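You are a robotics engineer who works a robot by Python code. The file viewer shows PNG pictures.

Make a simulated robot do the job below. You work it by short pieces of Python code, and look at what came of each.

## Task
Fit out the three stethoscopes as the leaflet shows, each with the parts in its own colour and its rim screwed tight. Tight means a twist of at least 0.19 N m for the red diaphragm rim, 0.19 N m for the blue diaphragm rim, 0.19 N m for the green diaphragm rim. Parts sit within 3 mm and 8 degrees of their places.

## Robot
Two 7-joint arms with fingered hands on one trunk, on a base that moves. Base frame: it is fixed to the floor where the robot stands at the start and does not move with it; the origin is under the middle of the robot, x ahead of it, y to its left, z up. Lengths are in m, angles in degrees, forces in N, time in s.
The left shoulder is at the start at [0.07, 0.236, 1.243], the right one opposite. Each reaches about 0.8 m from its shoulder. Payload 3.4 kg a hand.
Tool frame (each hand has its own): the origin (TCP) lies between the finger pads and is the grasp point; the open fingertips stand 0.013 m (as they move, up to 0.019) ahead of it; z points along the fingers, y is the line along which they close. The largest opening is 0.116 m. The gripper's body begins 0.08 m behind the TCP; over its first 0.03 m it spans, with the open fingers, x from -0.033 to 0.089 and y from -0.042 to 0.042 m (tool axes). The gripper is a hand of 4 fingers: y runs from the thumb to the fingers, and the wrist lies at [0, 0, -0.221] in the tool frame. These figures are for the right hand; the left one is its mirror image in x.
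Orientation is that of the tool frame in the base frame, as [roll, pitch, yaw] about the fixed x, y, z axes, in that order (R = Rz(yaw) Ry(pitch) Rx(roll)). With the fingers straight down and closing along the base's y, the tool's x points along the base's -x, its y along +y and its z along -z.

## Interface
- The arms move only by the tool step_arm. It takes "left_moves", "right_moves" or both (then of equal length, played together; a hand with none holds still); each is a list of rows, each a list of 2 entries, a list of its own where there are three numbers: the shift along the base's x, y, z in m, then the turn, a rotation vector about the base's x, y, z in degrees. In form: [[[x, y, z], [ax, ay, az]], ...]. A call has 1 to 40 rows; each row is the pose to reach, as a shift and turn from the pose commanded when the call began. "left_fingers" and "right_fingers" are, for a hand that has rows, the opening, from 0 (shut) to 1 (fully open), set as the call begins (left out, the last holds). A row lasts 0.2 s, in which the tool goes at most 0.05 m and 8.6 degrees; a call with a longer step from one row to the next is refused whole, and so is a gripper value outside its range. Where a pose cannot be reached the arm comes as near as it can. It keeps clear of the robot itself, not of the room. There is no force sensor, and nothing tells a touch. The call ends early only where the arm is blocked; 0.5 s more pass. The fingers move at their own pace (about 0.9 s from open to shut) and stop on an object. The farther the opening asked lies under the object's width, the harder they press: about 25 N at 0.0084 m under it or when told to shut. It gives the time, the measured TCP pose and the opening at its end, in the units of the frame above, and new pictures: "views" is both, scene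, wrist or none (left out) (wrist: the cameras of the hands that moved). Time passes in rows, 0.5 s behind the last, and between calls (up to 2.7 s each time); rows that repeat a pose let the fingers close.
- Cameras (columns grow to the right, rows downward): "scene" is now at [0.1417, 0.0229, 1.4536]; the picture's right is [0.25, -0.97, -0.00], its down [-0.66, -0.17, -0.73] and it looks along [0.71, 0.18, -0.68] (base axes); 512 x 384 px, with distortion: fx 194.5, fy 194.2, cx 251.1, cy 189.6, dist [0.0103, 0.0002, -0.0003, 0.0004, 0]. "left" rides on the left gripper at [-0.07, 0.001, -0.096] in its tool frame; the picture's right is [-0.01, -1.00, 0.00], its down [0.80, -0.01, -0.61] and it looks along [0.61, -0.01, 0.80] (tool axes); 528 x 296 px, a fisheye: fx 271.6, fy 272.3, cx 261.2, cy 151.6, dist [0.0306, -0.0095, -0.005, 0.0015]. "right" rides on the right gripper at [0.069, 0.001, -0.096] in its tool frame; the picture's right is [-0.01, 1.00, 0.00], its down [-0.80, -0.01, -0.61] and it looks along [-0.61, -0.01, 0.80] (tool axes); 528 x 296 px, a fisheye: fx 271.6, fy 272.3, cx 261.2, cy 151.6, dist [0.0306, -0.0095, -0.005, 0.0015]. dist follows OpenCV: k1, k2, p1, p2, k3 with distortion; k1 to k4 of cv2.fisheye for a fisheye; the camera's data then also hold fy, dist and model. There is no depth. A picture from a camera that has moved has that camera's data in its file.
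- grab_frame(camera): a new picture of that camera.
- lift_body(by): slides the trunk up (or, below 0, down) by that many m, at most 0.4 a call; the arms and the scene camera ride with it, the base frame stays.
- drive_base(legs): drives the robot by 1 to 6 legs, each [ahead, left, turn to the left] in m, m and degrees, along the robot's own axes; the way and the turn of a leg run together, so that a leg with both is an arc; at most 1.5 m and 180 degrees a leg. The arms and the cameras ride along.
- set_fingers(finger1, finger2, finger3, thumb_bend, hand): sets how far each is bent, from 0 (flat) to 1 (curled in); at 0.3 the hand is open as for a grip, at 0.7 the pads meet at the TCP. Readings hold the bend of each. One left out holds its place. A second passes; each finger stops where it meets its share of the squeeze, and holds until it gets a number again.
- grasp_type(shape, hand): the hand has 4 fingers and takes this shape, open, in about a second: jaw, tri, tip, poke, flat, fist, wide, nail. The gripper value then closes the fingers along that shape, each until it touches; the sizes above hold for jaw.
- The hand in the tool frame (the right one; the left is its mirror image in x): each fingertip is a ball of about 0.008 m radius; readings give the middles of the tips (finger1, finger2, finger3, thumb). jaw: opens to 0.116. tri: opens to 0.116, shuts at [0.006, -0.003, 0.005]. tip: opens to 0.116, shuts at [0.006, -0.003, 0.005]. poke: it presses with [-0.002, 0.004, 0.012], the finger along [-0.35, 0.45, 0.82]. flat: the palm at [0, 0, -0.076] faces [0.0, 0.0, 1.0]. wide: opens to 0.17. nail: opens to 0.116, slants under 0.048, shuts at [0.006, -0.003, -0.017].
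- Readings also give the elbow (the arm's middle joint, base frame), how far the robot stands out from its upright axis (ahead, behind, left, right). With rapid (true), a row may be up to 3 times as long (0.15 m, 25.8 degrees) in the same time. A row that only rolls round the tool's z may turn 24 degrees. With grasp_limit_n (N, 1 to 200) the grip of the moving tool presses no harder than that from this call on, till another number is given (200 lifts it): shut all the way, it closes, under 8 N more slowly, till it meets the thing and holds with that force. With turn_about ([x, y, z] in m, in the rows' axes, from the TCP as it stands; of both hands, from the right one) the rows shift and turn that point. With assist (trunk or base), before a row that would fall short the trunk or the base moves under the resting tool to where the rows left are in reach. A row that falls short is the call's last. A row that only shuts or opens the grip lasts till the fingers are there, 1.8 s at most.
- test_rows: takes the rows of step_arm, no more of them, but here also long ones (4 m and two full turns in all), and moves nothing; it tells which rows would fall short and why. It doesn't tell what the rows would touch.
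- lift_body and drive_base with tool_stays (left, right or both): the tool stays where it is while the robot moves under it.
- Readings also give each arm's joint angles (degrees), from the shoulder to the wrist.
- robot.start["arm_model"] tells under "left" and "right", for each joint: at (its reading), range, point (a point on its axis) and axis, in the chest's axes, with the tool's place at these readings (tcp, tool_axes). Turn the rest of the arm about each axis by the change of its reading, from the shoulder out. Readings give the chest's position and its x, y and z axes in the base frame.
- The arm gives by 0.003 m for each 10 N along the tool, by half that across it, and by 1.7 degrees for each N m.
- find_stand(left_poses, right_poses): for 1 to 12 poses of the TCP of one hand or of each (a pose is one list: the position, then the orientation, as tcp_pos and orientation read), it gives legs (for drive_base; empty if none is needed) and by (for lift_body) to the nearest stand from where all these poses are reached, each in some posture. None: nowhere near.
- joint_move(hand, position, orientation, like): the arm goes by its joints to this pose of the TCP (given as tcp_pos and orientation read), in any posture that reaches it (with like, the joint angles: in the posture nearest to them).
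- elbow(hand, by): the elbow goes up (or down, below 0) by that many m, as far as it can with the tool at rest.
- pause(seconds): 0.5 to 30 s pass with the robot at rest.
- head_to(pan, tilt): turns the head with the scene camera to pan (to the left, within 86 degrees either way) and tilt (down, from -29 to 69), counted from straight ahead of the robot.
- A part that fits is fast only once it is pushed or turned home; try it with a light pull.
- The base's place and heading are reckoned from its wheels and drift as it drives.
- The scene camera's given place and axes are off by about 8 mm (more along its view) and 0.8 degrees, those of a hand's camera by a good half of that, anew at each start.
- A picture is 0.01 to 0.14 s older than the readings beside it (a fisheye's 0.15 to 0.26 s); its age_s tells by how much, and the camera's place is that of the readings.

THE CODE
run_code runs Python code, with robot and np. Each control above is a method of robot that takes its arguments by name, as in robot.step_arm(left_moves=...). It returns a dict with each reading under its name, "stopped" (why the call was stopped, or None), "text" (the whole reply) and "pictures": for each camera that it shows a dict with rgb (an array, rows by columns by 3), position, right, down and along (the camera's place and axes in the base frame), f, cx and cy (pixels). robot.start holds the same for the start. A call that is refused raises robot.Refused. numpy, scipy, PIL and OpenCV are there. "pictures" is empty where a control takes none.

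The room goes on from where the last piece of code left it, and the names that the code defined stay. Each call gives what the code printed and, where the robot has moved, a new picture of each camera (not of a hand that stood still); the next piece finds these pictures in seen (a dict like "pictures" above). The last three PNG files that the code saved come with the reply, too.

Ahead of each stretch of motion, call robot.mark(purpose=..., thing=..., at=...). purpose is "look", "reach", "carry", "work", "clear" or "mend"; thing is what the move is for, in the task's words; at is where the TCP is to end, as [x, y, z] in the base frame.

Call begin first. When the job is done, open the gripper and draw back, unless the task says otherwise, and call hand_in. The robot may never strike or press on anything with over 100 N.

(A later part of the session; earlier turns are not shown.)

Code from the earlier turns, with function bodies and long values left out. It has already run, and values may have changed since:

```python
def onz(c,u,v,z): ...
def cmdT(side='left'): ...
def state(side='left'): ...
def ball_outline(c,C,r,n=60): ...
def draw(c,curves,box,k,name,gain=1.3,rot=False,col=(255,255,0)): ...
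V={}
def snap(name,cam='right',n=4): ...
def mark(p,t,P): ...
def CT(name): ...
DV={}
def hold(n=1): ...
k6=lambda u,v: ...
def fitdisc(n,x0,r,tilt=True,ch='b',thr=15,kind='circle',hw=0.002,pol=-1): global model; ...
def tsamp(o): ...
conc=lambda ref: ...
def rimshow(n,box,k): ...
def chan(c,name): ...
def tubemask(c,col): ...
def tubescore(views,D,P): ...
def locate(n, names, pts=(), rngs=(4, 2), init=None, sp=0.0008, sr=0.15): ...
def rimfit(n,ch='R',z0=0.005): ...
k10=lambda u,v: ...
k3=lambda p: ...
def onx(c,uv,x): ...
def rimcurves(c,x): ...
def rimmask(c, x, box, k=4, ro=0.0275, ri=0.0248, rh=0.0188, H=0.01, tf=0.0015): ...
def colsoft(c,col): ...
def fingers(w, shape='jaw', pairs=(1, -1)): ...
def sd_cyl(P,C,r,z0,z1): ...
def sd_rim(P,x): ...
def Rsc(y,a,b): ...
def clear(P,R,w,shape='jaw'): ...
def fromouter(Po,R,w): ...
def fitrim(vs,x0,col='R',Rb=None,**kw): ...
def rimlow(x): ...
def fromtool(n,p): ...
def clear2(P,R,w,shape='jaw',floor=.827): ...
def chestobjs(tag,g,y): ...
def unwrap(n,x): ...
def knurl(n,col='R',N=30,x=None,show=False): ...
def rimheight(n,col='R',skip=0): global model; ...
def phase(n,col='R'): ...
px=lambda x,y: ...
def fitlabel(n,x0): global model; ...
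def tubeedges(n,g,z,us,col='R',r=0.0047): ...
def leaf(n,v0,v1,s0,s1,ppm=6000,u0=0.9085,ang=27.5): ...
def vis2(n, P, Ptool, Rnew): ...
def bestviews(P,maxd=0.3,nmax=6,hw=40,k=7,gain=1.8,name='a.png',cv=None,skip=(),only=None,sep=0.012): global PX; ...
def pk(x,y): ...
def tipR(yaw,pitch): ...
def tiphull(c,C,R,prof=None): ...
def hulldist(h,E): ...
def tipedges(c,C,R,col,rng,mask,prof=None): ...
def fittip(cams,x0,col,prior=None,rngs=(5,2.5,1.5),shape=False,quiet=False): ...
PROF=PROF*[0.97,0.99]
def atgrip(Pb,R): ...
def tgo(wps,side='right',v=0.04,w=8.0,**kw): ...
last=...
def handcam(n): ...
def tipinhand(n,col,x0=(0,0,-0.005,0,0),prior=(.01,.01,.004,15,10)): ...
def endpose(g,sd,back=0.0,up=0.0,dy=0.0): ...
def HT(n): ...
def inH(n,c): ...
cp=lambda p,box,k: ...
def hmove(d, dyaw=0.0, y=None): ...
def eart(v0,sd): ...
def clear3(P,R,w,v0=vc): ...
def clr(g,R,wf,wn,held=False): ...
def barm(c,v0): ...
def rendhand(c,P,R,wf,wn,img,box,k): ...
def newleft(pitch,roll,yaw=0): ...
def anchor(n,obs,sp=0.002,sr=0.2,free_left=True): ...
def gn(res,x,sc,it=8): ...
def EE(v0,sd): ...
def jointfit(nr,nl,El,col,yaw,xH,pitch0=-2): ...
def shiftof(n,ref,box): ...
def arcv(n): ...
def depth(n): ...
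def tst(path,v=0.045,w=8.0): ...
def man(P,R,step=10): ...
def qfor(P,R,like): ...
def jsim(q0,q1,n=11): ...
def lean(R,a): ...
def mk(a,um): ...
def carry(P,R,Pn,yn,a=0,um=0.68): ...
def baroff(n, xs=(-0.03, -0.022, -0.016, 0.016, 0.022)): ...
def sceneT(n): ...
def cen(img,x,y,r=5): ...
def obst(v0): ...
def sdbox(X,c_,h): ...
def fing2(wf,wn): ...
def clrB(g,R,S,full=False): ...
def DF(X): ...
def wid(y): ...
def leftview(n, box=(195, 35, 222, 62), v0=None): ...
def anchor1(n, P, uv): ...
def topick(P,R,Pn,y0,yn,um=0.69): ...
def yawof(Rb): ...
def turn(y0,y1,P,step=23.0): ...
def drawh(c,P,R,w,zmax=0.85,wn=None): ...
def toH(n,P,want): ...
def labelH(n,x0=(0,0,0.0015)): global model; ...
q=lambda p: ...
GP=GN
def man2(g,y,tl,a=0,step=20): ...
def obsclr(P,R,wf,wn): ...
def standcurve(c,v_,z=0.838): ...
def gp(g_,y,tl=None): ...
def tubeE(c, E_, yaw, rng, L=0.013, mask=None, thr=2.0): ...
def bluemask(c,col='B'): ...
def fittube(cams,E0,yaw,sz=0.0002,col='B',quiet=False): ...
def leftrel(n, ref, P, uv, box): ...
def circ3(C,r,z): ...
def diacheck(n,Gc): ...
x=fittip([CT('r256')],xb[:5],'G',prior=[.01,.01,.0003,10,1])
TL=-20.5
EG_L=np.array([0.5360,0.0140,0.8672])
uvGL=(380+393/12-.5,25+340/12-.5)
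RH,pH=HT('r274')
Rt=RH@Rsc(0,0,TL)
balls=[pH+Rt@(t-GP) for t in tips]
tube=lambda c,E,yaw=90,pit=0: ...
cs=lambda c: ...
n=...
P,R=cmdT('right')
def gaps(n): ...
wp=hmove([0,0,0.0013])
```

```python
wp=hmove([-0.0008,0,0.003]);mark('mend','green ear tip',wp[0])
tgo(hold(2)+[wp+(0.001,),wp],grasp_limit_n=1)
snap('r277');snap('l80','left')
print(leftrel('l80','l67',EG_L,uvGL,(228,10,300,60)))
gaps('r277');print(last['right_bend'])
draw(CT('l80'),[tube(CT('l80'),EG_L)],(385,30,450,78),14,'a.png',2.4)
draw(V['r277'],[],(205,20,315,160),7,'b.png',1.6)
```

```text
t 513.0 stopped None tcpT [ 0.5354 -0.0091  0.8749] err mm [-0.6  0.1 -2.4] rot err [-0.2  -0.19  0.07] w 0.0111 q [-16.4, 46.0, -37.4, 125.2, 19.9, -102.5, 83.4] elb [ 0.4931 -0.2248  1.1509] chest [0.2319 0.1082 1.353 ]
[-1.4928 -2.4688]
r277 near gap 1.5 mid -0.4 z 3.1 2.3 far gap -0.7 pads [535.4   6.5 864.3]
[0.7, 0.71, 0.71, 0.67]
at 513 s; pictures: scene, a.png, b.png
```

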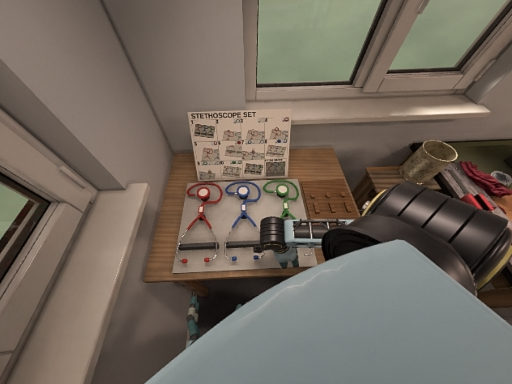

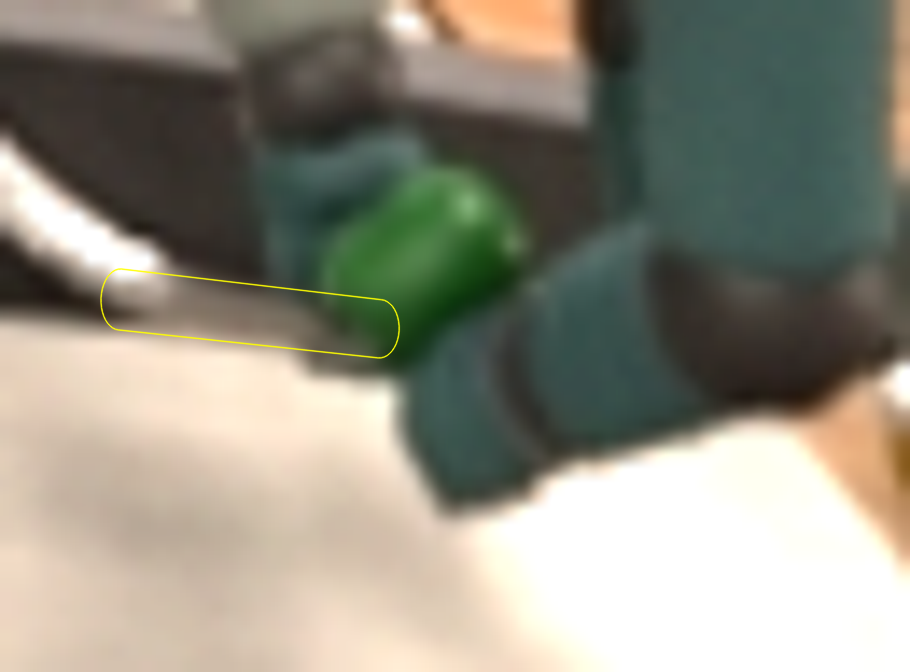

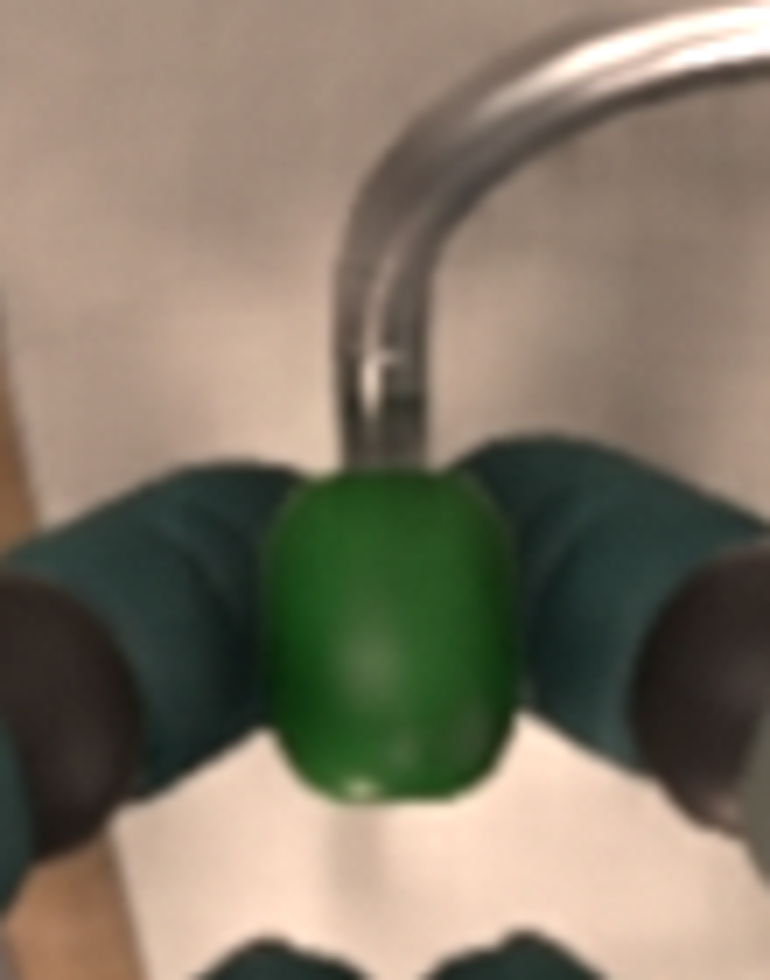

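```python
wp=hmove([0.0010,0,-0.0045]);mark('mend','green ear tip',wp[0])
tgo([wp+(0.0015,),wp])
snap('r278');snap('l81','left')
print(leftrel('l81','l67',EG_L,uvGL,(228,10,300,60)))
gaps('r278');print(last['right_bend'])
draw(CT('l81'),[tube(CT('l81'),EG_L)],(385,30,450,78),14,'a.png',2.4)
draw(V['r278'],[],(205,20,315,160),7,'b.png',1.6)
```

```text
t 514.1 stopped None tcpT [ 0.5358 -0.0102  0.8731] err mm [-0.2 -1.9  0.3] rot err [-0.1  0.  -0.2] w 0.012 q [-16.3, 45.8, -37.6, 124.6, 19.7, -102.1, 83.3] elb [ 0.4914 -0.2217  1.153 ] chest [0.2303 0.107  1.3528]
[-1.5015 -2.4914]
r278 near gap 1.5 mid -0.4 z 3.1 2.3 far gap -0.7 pads [536.4   6.7 862.5]
[0.71, 0.71, 0.71, 0.67]
at 514 s; pictures: scene, a.png, b.png
```

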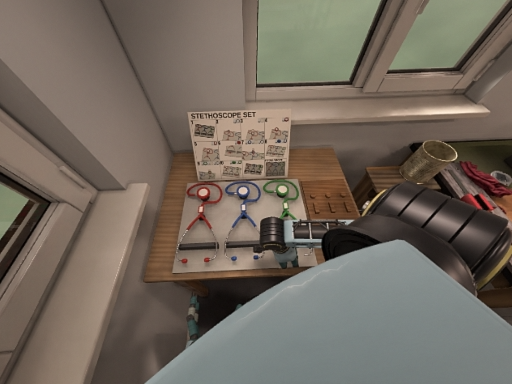

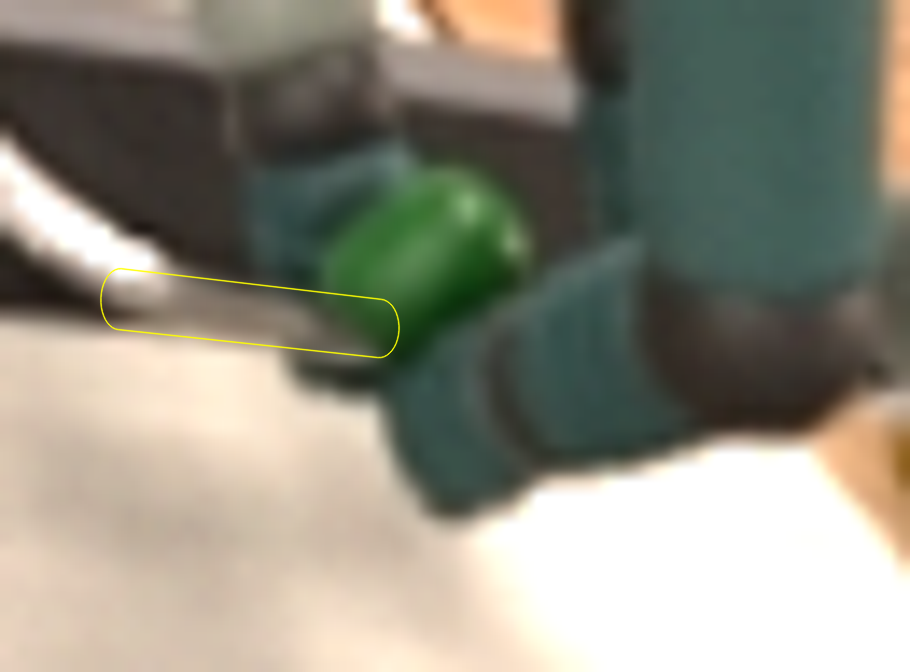

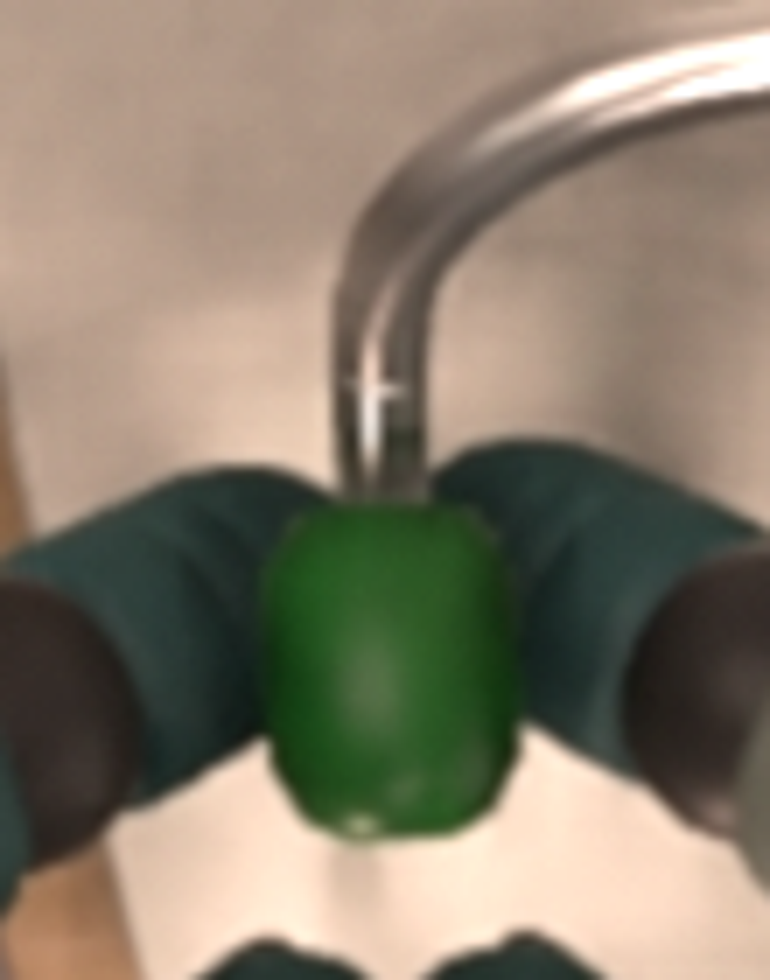

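```python
def alignR(n,ringuv,E=EG_L,sg=1):
    # shift the right view in u, v so that the ring mark's top falls where it is seen
    DV.pop(n,None);c=CT(n);Pr=np.array(E)+[0,sg*0.013,0.0026];q=onz(c,np.array([ringuv],float),Pr[2]);q=np.array(q).reshape(-1)[:3]
    d=Pr-q;DV[n]=np.r_[d[:2],0,0,0,0];return d
for n,l,ring,p0 in [('r276','l79',(205+385/7-.5,20+410/7-.5),30),('r278','l81',(205+381/7-.5,20+389/7-.5),45)]:
    print(n,np.round(alignR(n,ring)*1e3,1))
    cams=[CT(n),CT(l)]
    x=fittip(cams,[0.536,0.010,0.873,90,p0],'G',prior=[.01,.01,.01,10,15])
    RH,pH=HT(n);print('pads',np.round(pH*1e3,1),'tip in H',np.round(RH.T@(x[:3]-pH)*1e3,1),'mouth',np.round((x[:3]+tipR(*x[3:5])@[0.0087,0,0])*1e3,1))
Rt=RH@Rsc(0,0,TL);balls=[pH+Rt@(t-GP) for t in V[n]['tips']];print(np.round(np.array(balls)*1e3,1))
cs=lambda c:[ball_outline(c,balls[0],0.008),ball_outline(c,balls[3],0.008),tube(c,EG_L),tiphull(c,x[:3],tipR(*x[3:5]))]
draw(cams[1],cs(cams[1]),(385,30,450,78),14,'a.png',2.4)
draw(cams[0],cs(cams[0]),(205,40,315,150),8,'b.png',2.0)
```

```text
Traceback (most recent call last):
  File "code398", line 7, in <module>
    print(n,np.round(alignR(n,ring)*1e3,1))
                     ~~~~~~^^^^^^^^
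  File "code398", line 4, in alignR
    DV.pop(n,None);c=CT(n);Pr=np.array(E)+[0,sg*0.013,0.0026];q=onz(c,np.array([ringuv],float),Pr[2]);q=np.array(q).reshape(-1)[:3]
                                                                ~~~^^^^^^^^^^^^^^^^^^^^^^^^^^^^^^^^^^
TypeError: onz() missing 1 required positional argument: 'z'
at 514 s; pictures: none, as the robot has not moved
```

```python
def alignR(n,ringuv,E=EG_L,sg=1):
    DV.pop(n,None);c=CT(n);Pr=np.array(E)+[0,sg*0.013,0.0026];q=np.array(onz(c,ringuv[0],ringuv[1],Pr[2])).reshape(-1)[:3]
    d=Pr-q;DV[n]=np.r_[d[:2],0,0,0,0];return d
for n,l,ring,p0 in [('r276','l79',(205+385/7-.5,20+410/7-.5),30),('r278','l81',(205+381/7-.5,20+389/7-.5),45)]:
    print(n,np.round(alignR(n,ring)*1e3,1))
    cams=[CT(n),CT(l)]
    x=fittip(cams,[0.536,0.010,0.873,90,p0],'G',prior=[.01,.01,.01,10,15])
    RH,pH=HT(n);print('pads',np.round(pH*1e3,1),'tip in H',np.round(RH.T@(x[:3]-pH)*1e3,1),'mouth',np.round((x[:3]+tipR(*x[3:5])@[0.0087,0,0])*1e3,1))
Rt=RH@Rsc(0,0,TL);balls=[pH+Rt@(t-GP) for t in V[n]['tips']];print(np.round(np.array(balls)*1e3,1))
cs=lambda c:[ball_outline(c,balls[0],0.008),ball_outline(c,balls[3],0.008),tube(c,EG_L),tiphull(c,x[:3],tipR(*x[3:5]))]
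draw(cams[1],cs(cams[1]),(385,30,450,78),14,'a.png',2.4)
draw(cams[0],cs(cams[0]),(205,40,315,150),8,'b.png',2.0)
```

```text
r276 [-0.6 -0.5  0. ]
tip [536.2   8.7 872.5] [87.27 -4.27  1.    1.  ] [25, 21] med 0.39
pads [536.    6.9 860.6] tip in H [ 1.7 -0.3 11.9] mouth [536.7  17.3 873.1]
r278 [-0.2  0.7  0. ]
tip [536.3  11.4 874.4] [92.26 43.63  1.    1.  ] [22, 21] med 0.39
pads [536.2   7.3 862.5] tip in H [ 4.  -0.2 11.8] mouth [536.1  17.7 868.4]
[[544.    8.5 864.1]
 [542.6 -27.2 878.5]
 [527.3 -27.2 878.3]
 [526.5   7.6 865.4]]
at 514 s; pictures: a.png, b.png
```

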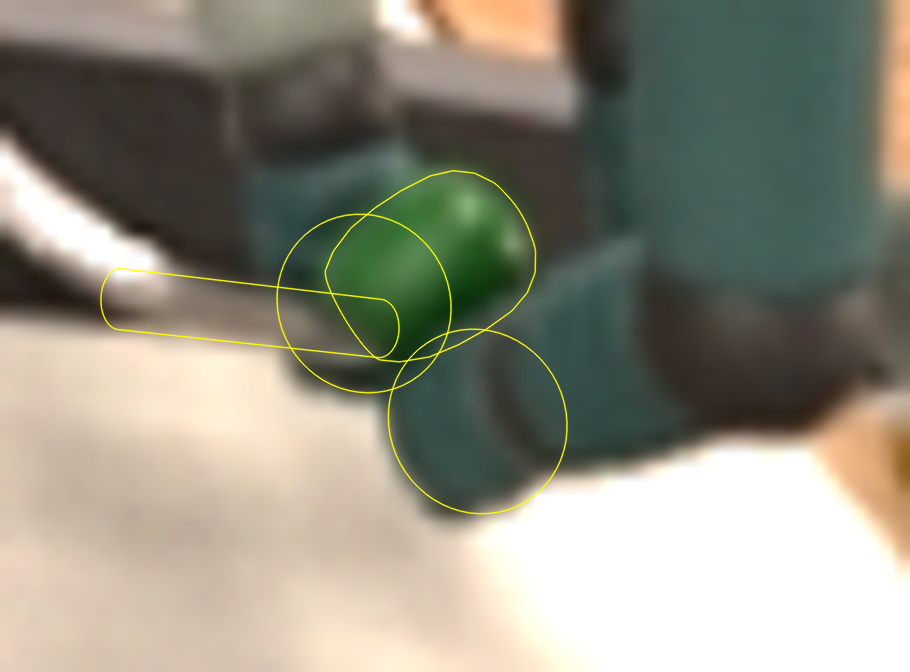

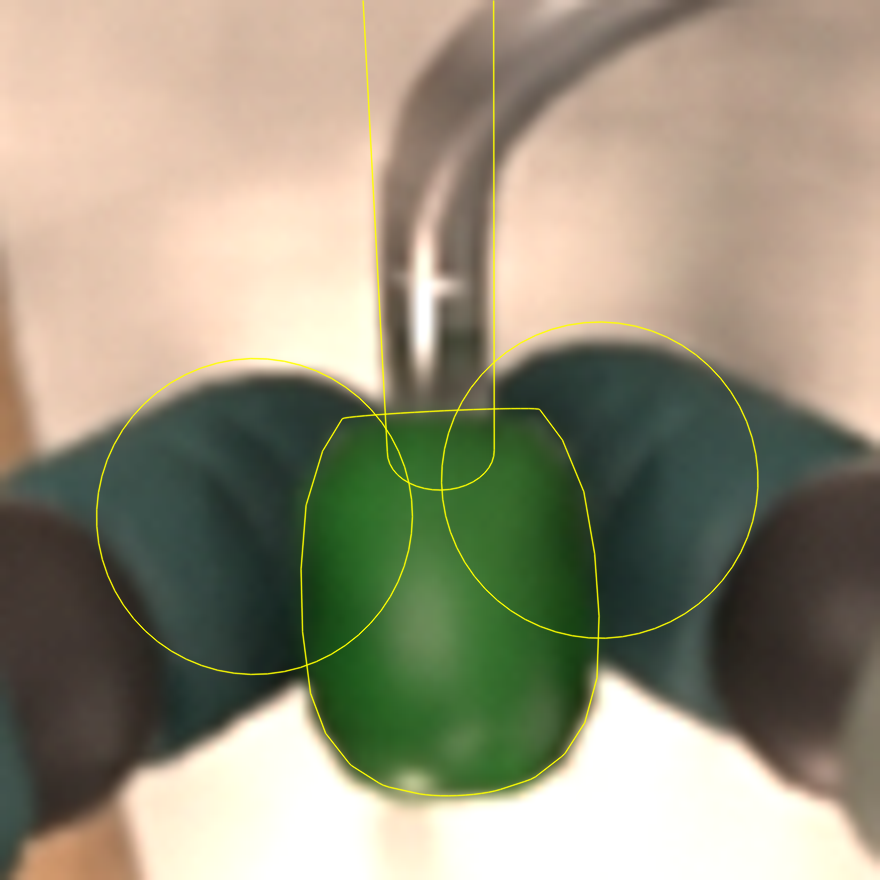

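```python
wp=hmove([-0.0012,0,-0.0005]);mark('mend','green ear tip',wp[0])
tgo([wp])
last=robot.set_fingers(finger1=0.675,finger2=0.675,finger3=0.675,thumb_bend=0.67,hand='right');state('right')
snap('r279');snap('l82','left')
print(leftrel('l82','l67',EG_L,uvGL,(228,10,300,60)))
gaps('r279');print(last['right_bend'],last['right_shape'])
draw(CT('l82'),[tube(CT('l82'),EG_L)],(385,30,450,78),14,'a.png',2.4)
draw(V['r279'],[],(205,20,315,160),7,'b.png',1.6)
```

```text
t 514.6 stopped None tcpT [ 0.5355 -0.0105  0.873 ] err mm [-0.5 -1.1  0.7] rot err [-0.1  -0.19 -0.13] w 0.0119 q [-16.5, 45.9, -37.5, 124.8, 19.6, -101.9, 83.4] elb [ 0.4891 -0.2219  1.1515] chest [0.2305 0.1072 1.3527]
t 515.4 stopped None tcpT [ 0.536  -0.0093  0.8716] err mm [ 0.   0.2 -0.7] rot err [ 0.   -0.09  0.04] w 0.0059 q [-16.5, 45.9, -37.5, 124.7, 19.7, -101.8, 83.3] elb [ 0.4891 -0.2219  1.1515] chest [0.2301 0.1086 1.3524]
[-0.6921 -2.6243]
r279 near gap 5.5 mid 0.1 z 3.0 2.2 far gap 3.0 pads [535.3   9.1 861.1]
[0.69, 0.69, 0.7, 0.67] fingers
at 515 s; pictures: scene, right, a.png, b.png
```

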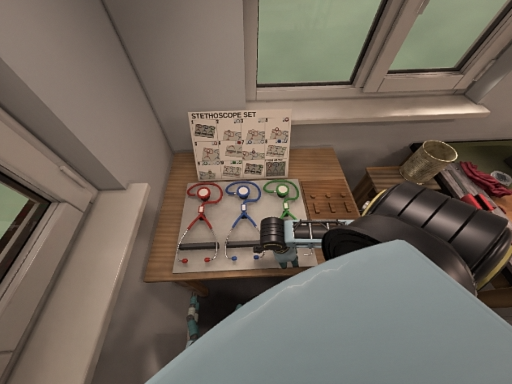

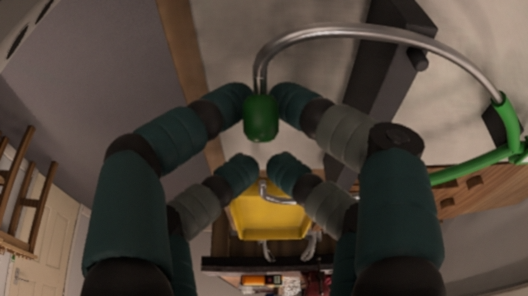

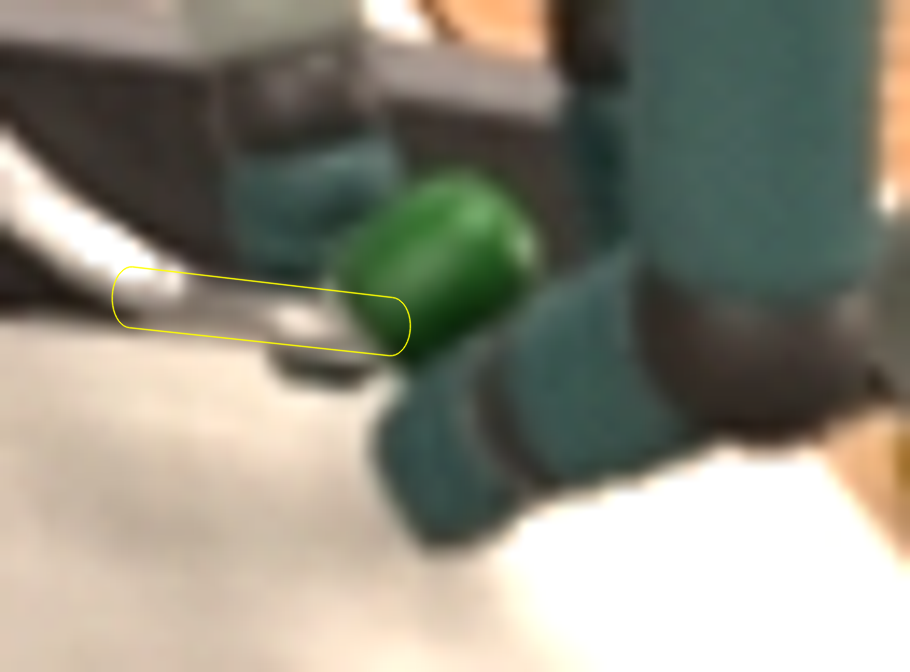

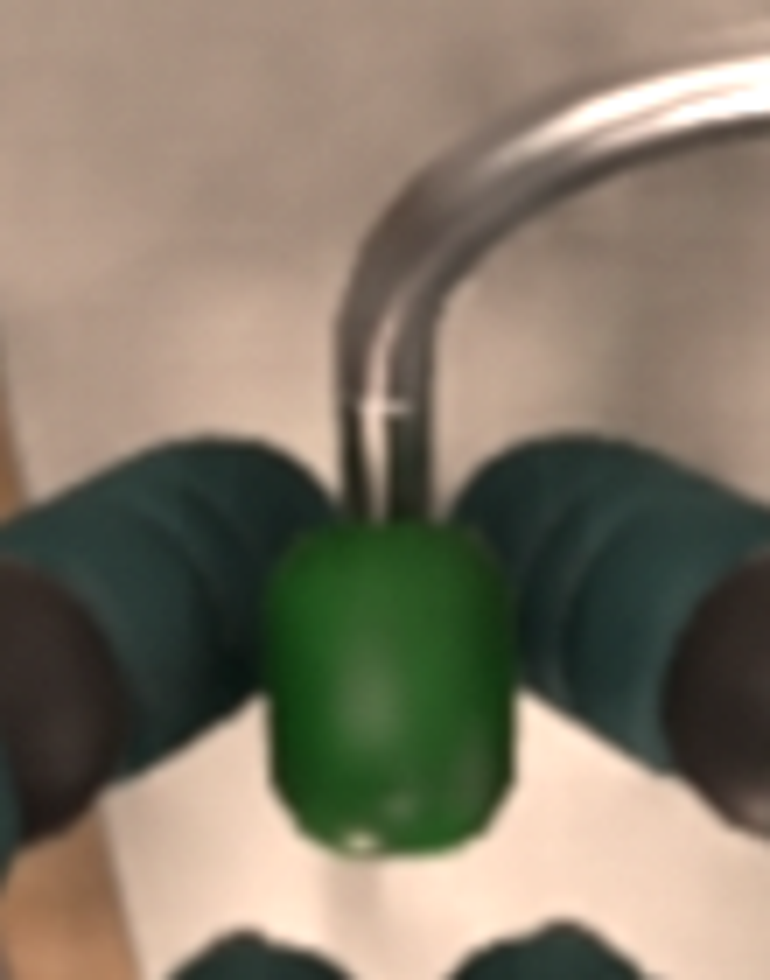

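```python
def both(n,l,ring,x0):
    print(n,np.round(alignR(n,ring)*1e3,1))
    cams=[CT(n),CT(l)]
    x=fittip(cams,x0,'G',prior=[.01,.01,.01,10,15])
    RH,pH=HT(n);print('pads',np.round(pH*1e3,1),'tip in H',np.round(RH.T@(x[:3]-pH)*1e3,1),'mouth',np.round((x[:3]+tipR(*x[3:5])@[0.0087,0,0])*1e3,1))
    Rt=RH@Rsc(0,0,TL);balls=[pH+Rt@(t-GP) for t in V[n]['tips']];print(np.round(np.array(balls)[[0,3]]*1e3,1))
    for b in (balls[0],balls[3]):
        q=tipR(*x[3:5]).T@(b-x[:3]);ss=np.linspace(-.0087,.0087,80);rr=np.interp(ss,PROF[:,0],PROF[:,1])
        print(' ball in tip frame',np.round(q*1e3,1),'clear',round(float(np.min(np.hypot(ss-q[0],np.hypot(q[1],q[2])-rr))-0.008)*1e3,1))
    cs=lambda c:[ball_outline(c,balls[0],0.008),ball_outline(c,balls[3],0.008),tube(c,EG_L),tiphull(c,x[:3],tipR(*x[3:5]))]
    draw(cams[1],cs(cams[1]),(385,30,450,78),14,'a.png',2.4)
    draw(cams[0],cs(cams[0]),(205,40,315,160),8,'b.png',2.0)
    return x
x=both('r279','l82',(205+384/7-.5,20+408/7-.5),[0.536,0.011,0.874,90,42])
```

```text
r279 [ 0.8 -1.7  0. ]
tip [536.7   9.9 873.2] [86.22 45.67  1.    1.  ] [21, 20] med 0.42
pads [536.    7.4 861.1] tip in H [ 2.5 -0.7 12.1] mouth [537.1  15.9 867. ]
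[[546.3   8.5 862.8]
 [524.8   8.5 863.7]]
 ball in tip frame [ 6.9 -9.7 -7.8] clear -1.7
 ball in tip frame [ 5.3 11.8 -8.2] clear -0.1
at 515 s; pictures: a.png, b.png
```

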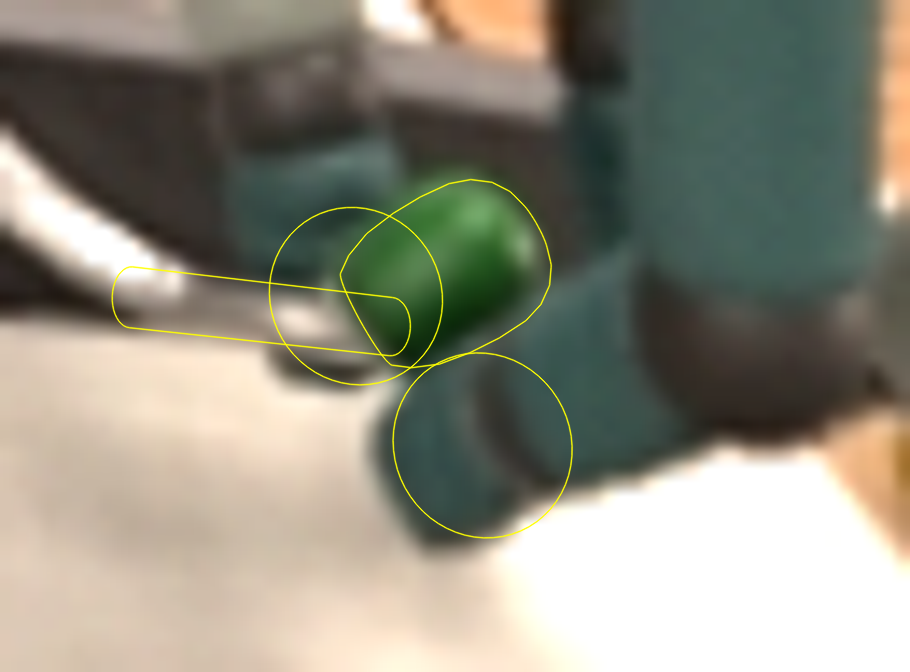

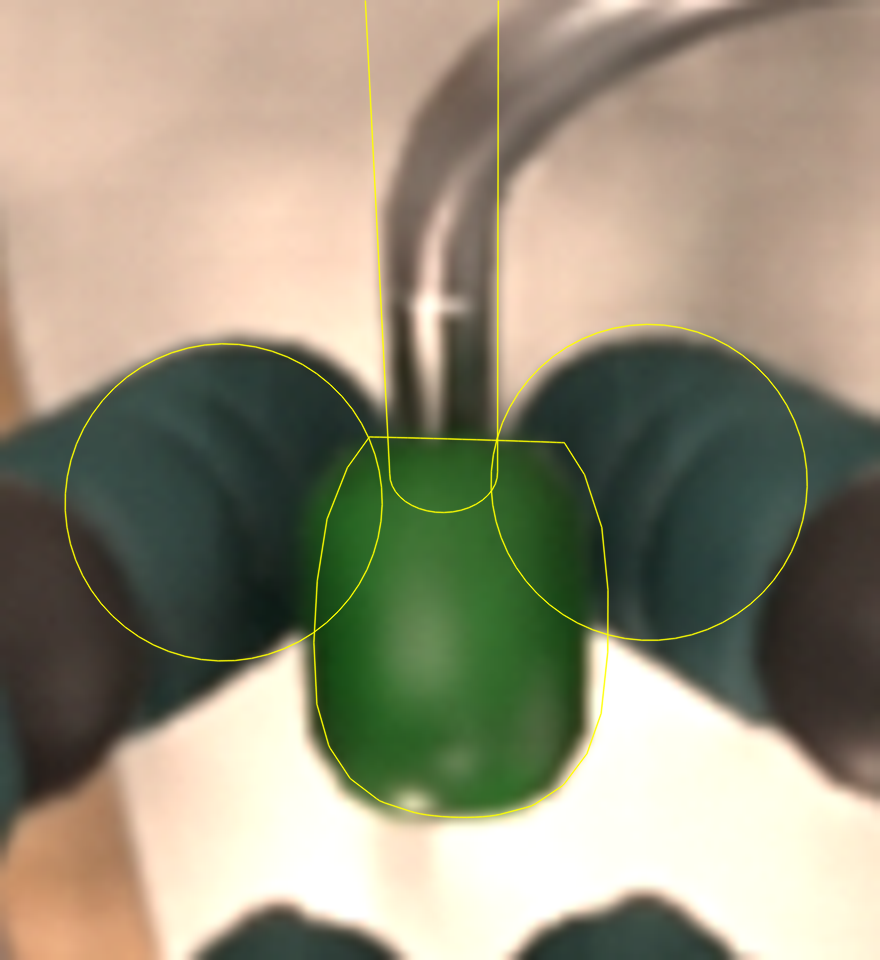

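```python
last=robot.set_fingers(finger1=0.66,finger2=0.66,finger3=0.66,thumb_bend=0.655,hand='right');state('right')
snap('r280');snap('l83','left')
print(leftrel('l83','l67',EG_L,uvGL,(228,10,300,60)))
gaps('r280');print(last['right_bend'],last['right_shape'])
draw(CT('l83'),[tube(CT('l83'),EG_L)],(385,30,450,78),14,'a.png',2.4)
draw(V['r280'],[],(205,20,315,160),7,'b.png',1.6)
```

```text
t 516.7 stopped None tcpT [ 0.5363 -0.0093  0.8717] err mm [ 0.3  0.2 -0.6] rot err [ 0.   -0.09  0.04] w 0.0134 q [-16.5, 45.9, -37.5, 124.8, 19.7, -101.8, 83.3] elb [ 0.4891 -0.2219  1.1515] chest [0.2303 0.1088 1.3524]
[-0.763  -2.5794]
r280 near gap 11.9 mid -0.5 z 4.6 5.3 far gap 11.3 pads [535.5   9.2 861.2]
[0.66, 0.66, 0.66, 0.65] fingers
at 517 s; pictures: scene, right, a.png, b.png
```

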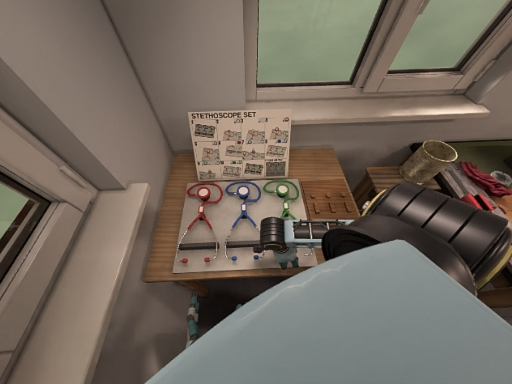

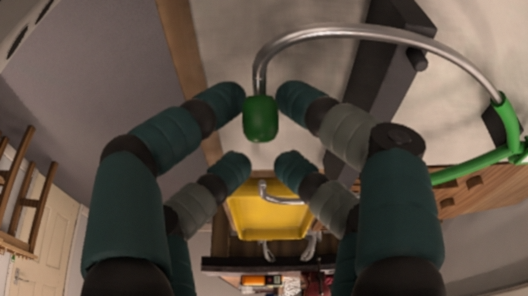

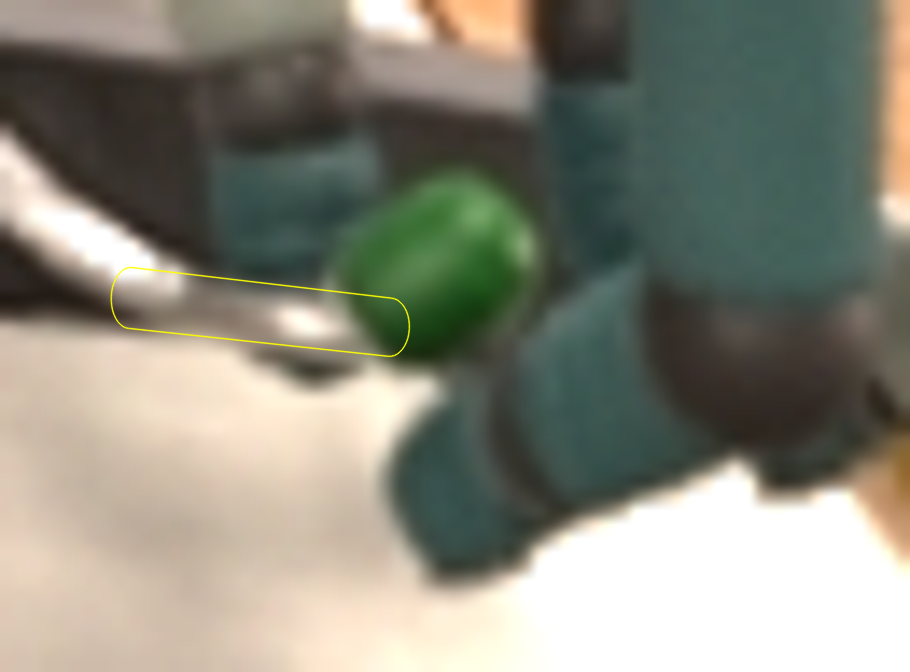

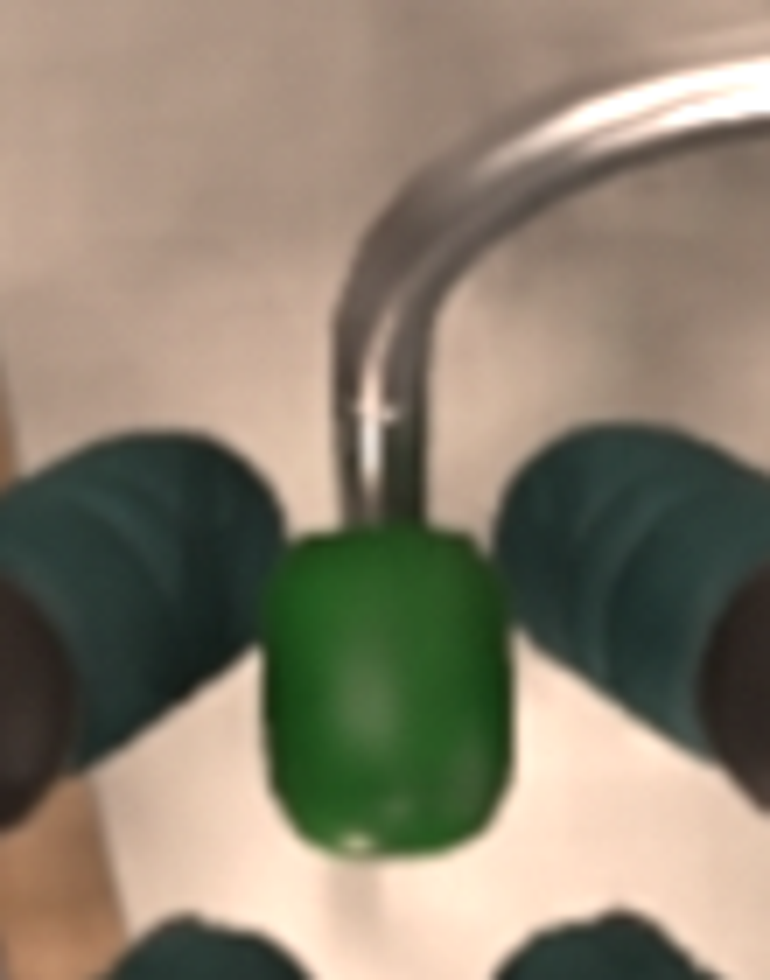

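```python
x=both('r280','l83',(205+377/7-.5,20+413/7-.5),[0.536,0.011,0.874,90,42])
for s0 in ([0.536,0.0105,0.8745,90,35],[0.536,0.012,0.8735,90,50]):
    fittip([CT('r280'),CT('l83')],s0,'G',prior=[.01,.01,.01,3,15])
print(fittube([CT('r280')],EG_L,90,col='G')[:2])
```

```text
r280 [ 0.9 -1.4  0. ]
tip [536.6  11.5 874.3] [76.24 45.08  1.    1.  ] [24, 25] med 0.61
pads [536.4   7.8 861.2] tip in H [ 3.7 -0.2 13.1] mouth [538.1  17.4 868.1]
[[549.4   7.6 861.7]
 [521.5   7.5 861. ]]
 ball in tip frame [  8.4 -13.3  -9.4] clear 2.5
 ball in tip frame [  4.2  13.7 -14.6] clear 5.4
tip [535.9  10.9 874. ] [89.88 48.18  1.    1.  ] [22, 16] med 0.46
tip [536.4  11.3 874. ] [88.95 44.35  1.    1.  ] [17, 22] med 0.69
tube end [536.2  12.1 867.2] yaw 90.2 scale 0.92 [28]
(array([0.5362, 0.0121, 0.8672]), np.float64(90.21237003508439))
at 517 s; pictures: a.png, b.png
```

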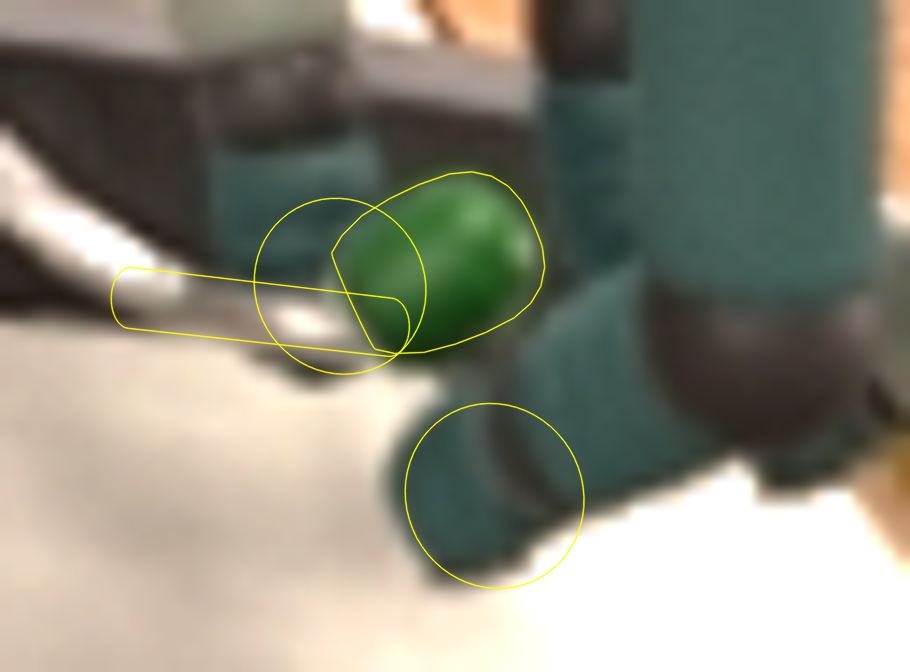

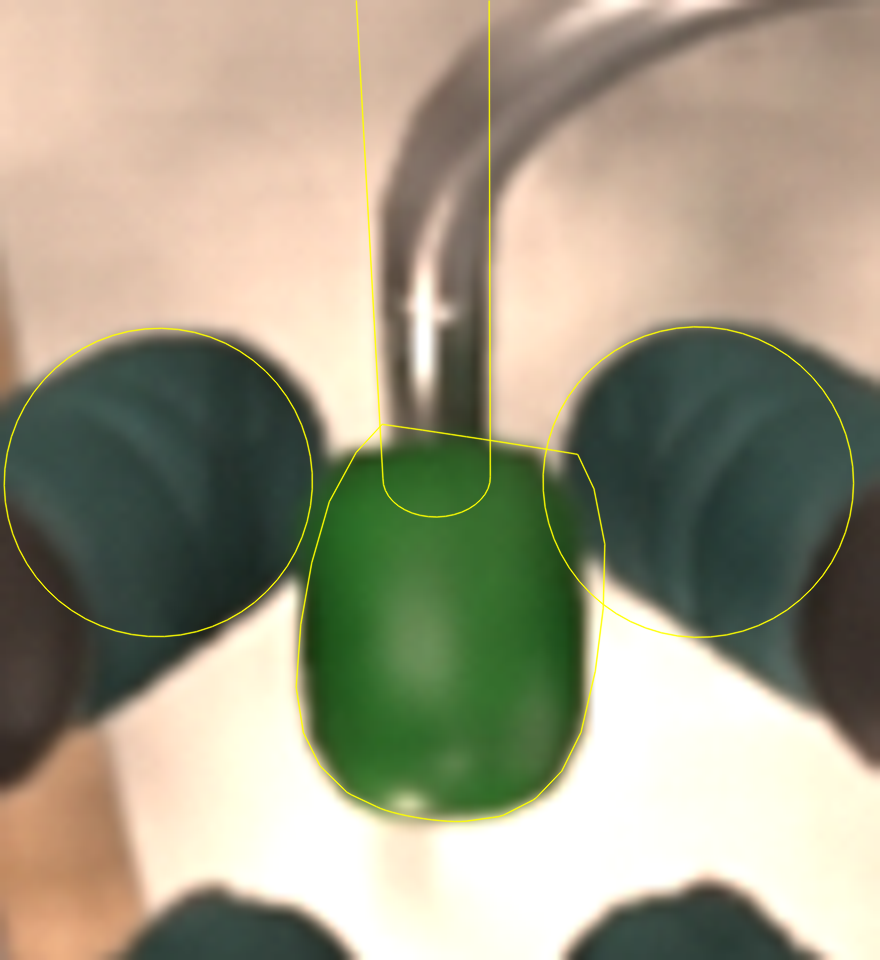

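```python
DV['r280']=np.r_[0.0006,0,0,0,0,0]
for s0 in ([0.536,0.0115,0.874,90,44],[0.536,0.012,0.8735,90,48]):
    x=fittip([CT('r280'),CT('l83')],s0,'G',prior=[.0003,.01,.01,1,10])
    RH,pH=HT('r280');print(np.round(RH.T@(x[:3]-pH)*1e3,1))
xs=fittip([handcam('r280')],[0.003,0,0.0125,0,45],'G',prior=[.01,.01,.01,2,3])
cams=[CT('r280'),CT('l83')]
Rt=RH@Rsc(0,0,TL);balls=[pH+Rt@(t-GP) for t in V['r280']['tips']]
cs=lambda c:[ball_outline(c,balls[0],0.008),ball_outline(c,balls[3],0.008),tiphull(c,x[:3],tipR(*x[3:5]))]
draw(cams[1],cs(cams[1]),(385,30,450,78),14,'a.png',2.4)
draw(cams[0],cs(cams[0]),(205,40,315,160),8,'b.png',2.0)
```

```text
tip [536.2  11.7 873.5] [89.95 47.52  1.    1.  ] [22, 18] med 0.57
[ 2.6 -0.2 12.3]
tip [536.4  11.6 873.5] [89.98 47.32  1.    1.  ] [26, 18] med 0.56
[ 2.4 -0.3 12.3]
tip [-2.9  0.2  8.3] [-0.03 42.85  1.    1.  ] [38] med 0.49
at 517 s; pictures: a.png, b.png
```

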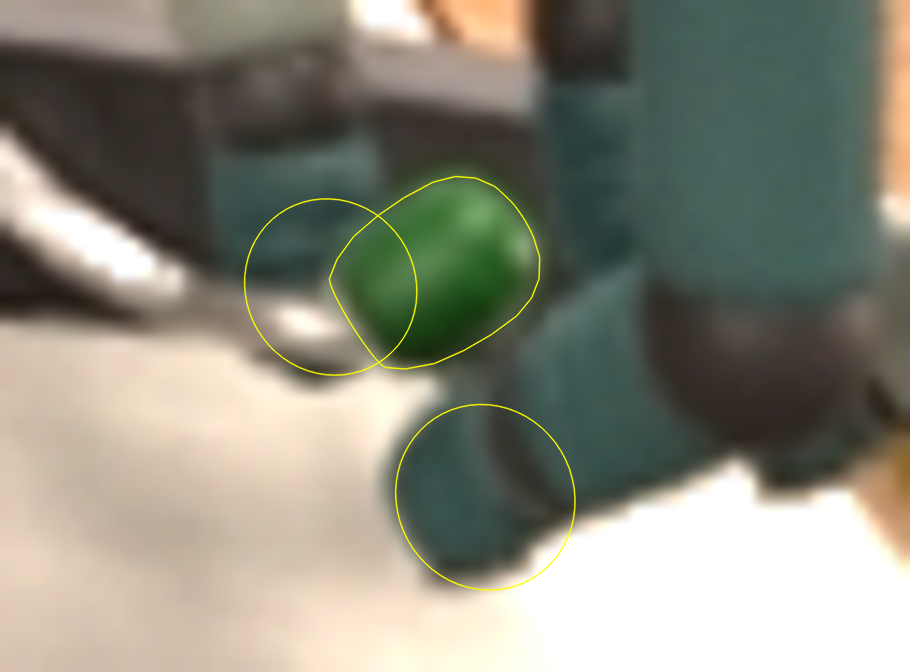

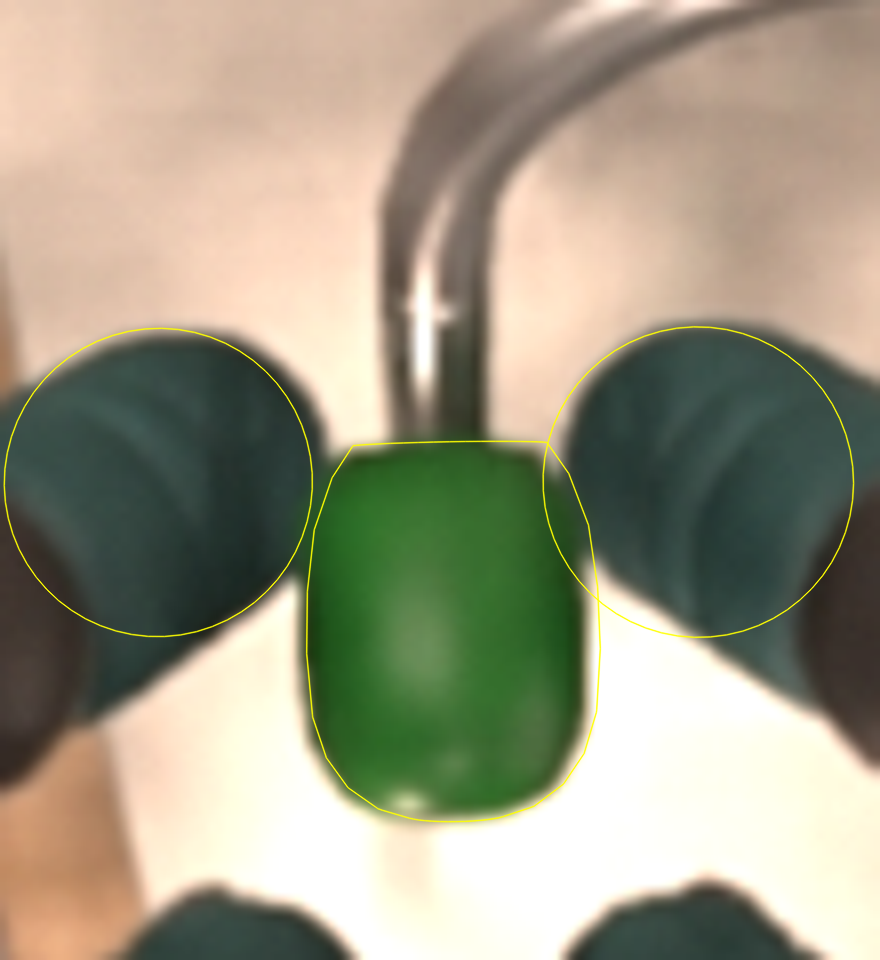

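```python
wp=hmove([0.0012,-0.0002,0.0140]);mark('mend','green ear tip',wp[0])
tgo(hold(1)+[wp+(0.005,)],f=0.019/0.116,grasp_limit_n=4,ease=1)
snap('r281');snap('l84','left')
print(leftrel('l84','l67',EG_L,uvGL,(228,10,300,60)))
gaps('r281');print(last['right_bend'],last['right_shape'])
draw(CT('l84'),[tube(CT('l84'),EG_L),tiphull(CT('l84'),x[:3],tipR(*x[3:5]))],(385,20,450,68),14,'a.png',2.4)
draw(V['r281'],[],(205,0,315,140),7,'b.png',1.6)
```

```text
t 518.3 stopped None tcpT [ 0.5351 -0.0082  0.887 ] err mm [-1.1  0.   0.7] rot err [ 0.   -0.09  0.04] w 0.0181 q [-16.7, 46.6, -36.4, 127.6, 20.7, -104.0, 83.7] elb [ 0.4906 -0.225   1.155 ] chest [0.2303 0.1088 1.3524]
[-0.7092 -2.5541]
r281 near gap 20.2 mid -0.5 z 6.4 5.0 far gap 19.3 pads [535.    9.2 875.9]
[0.63, 0.63, 0.64, 0.63] jaw
at 518 s; pictures: scene, right, a.png, b.png
```

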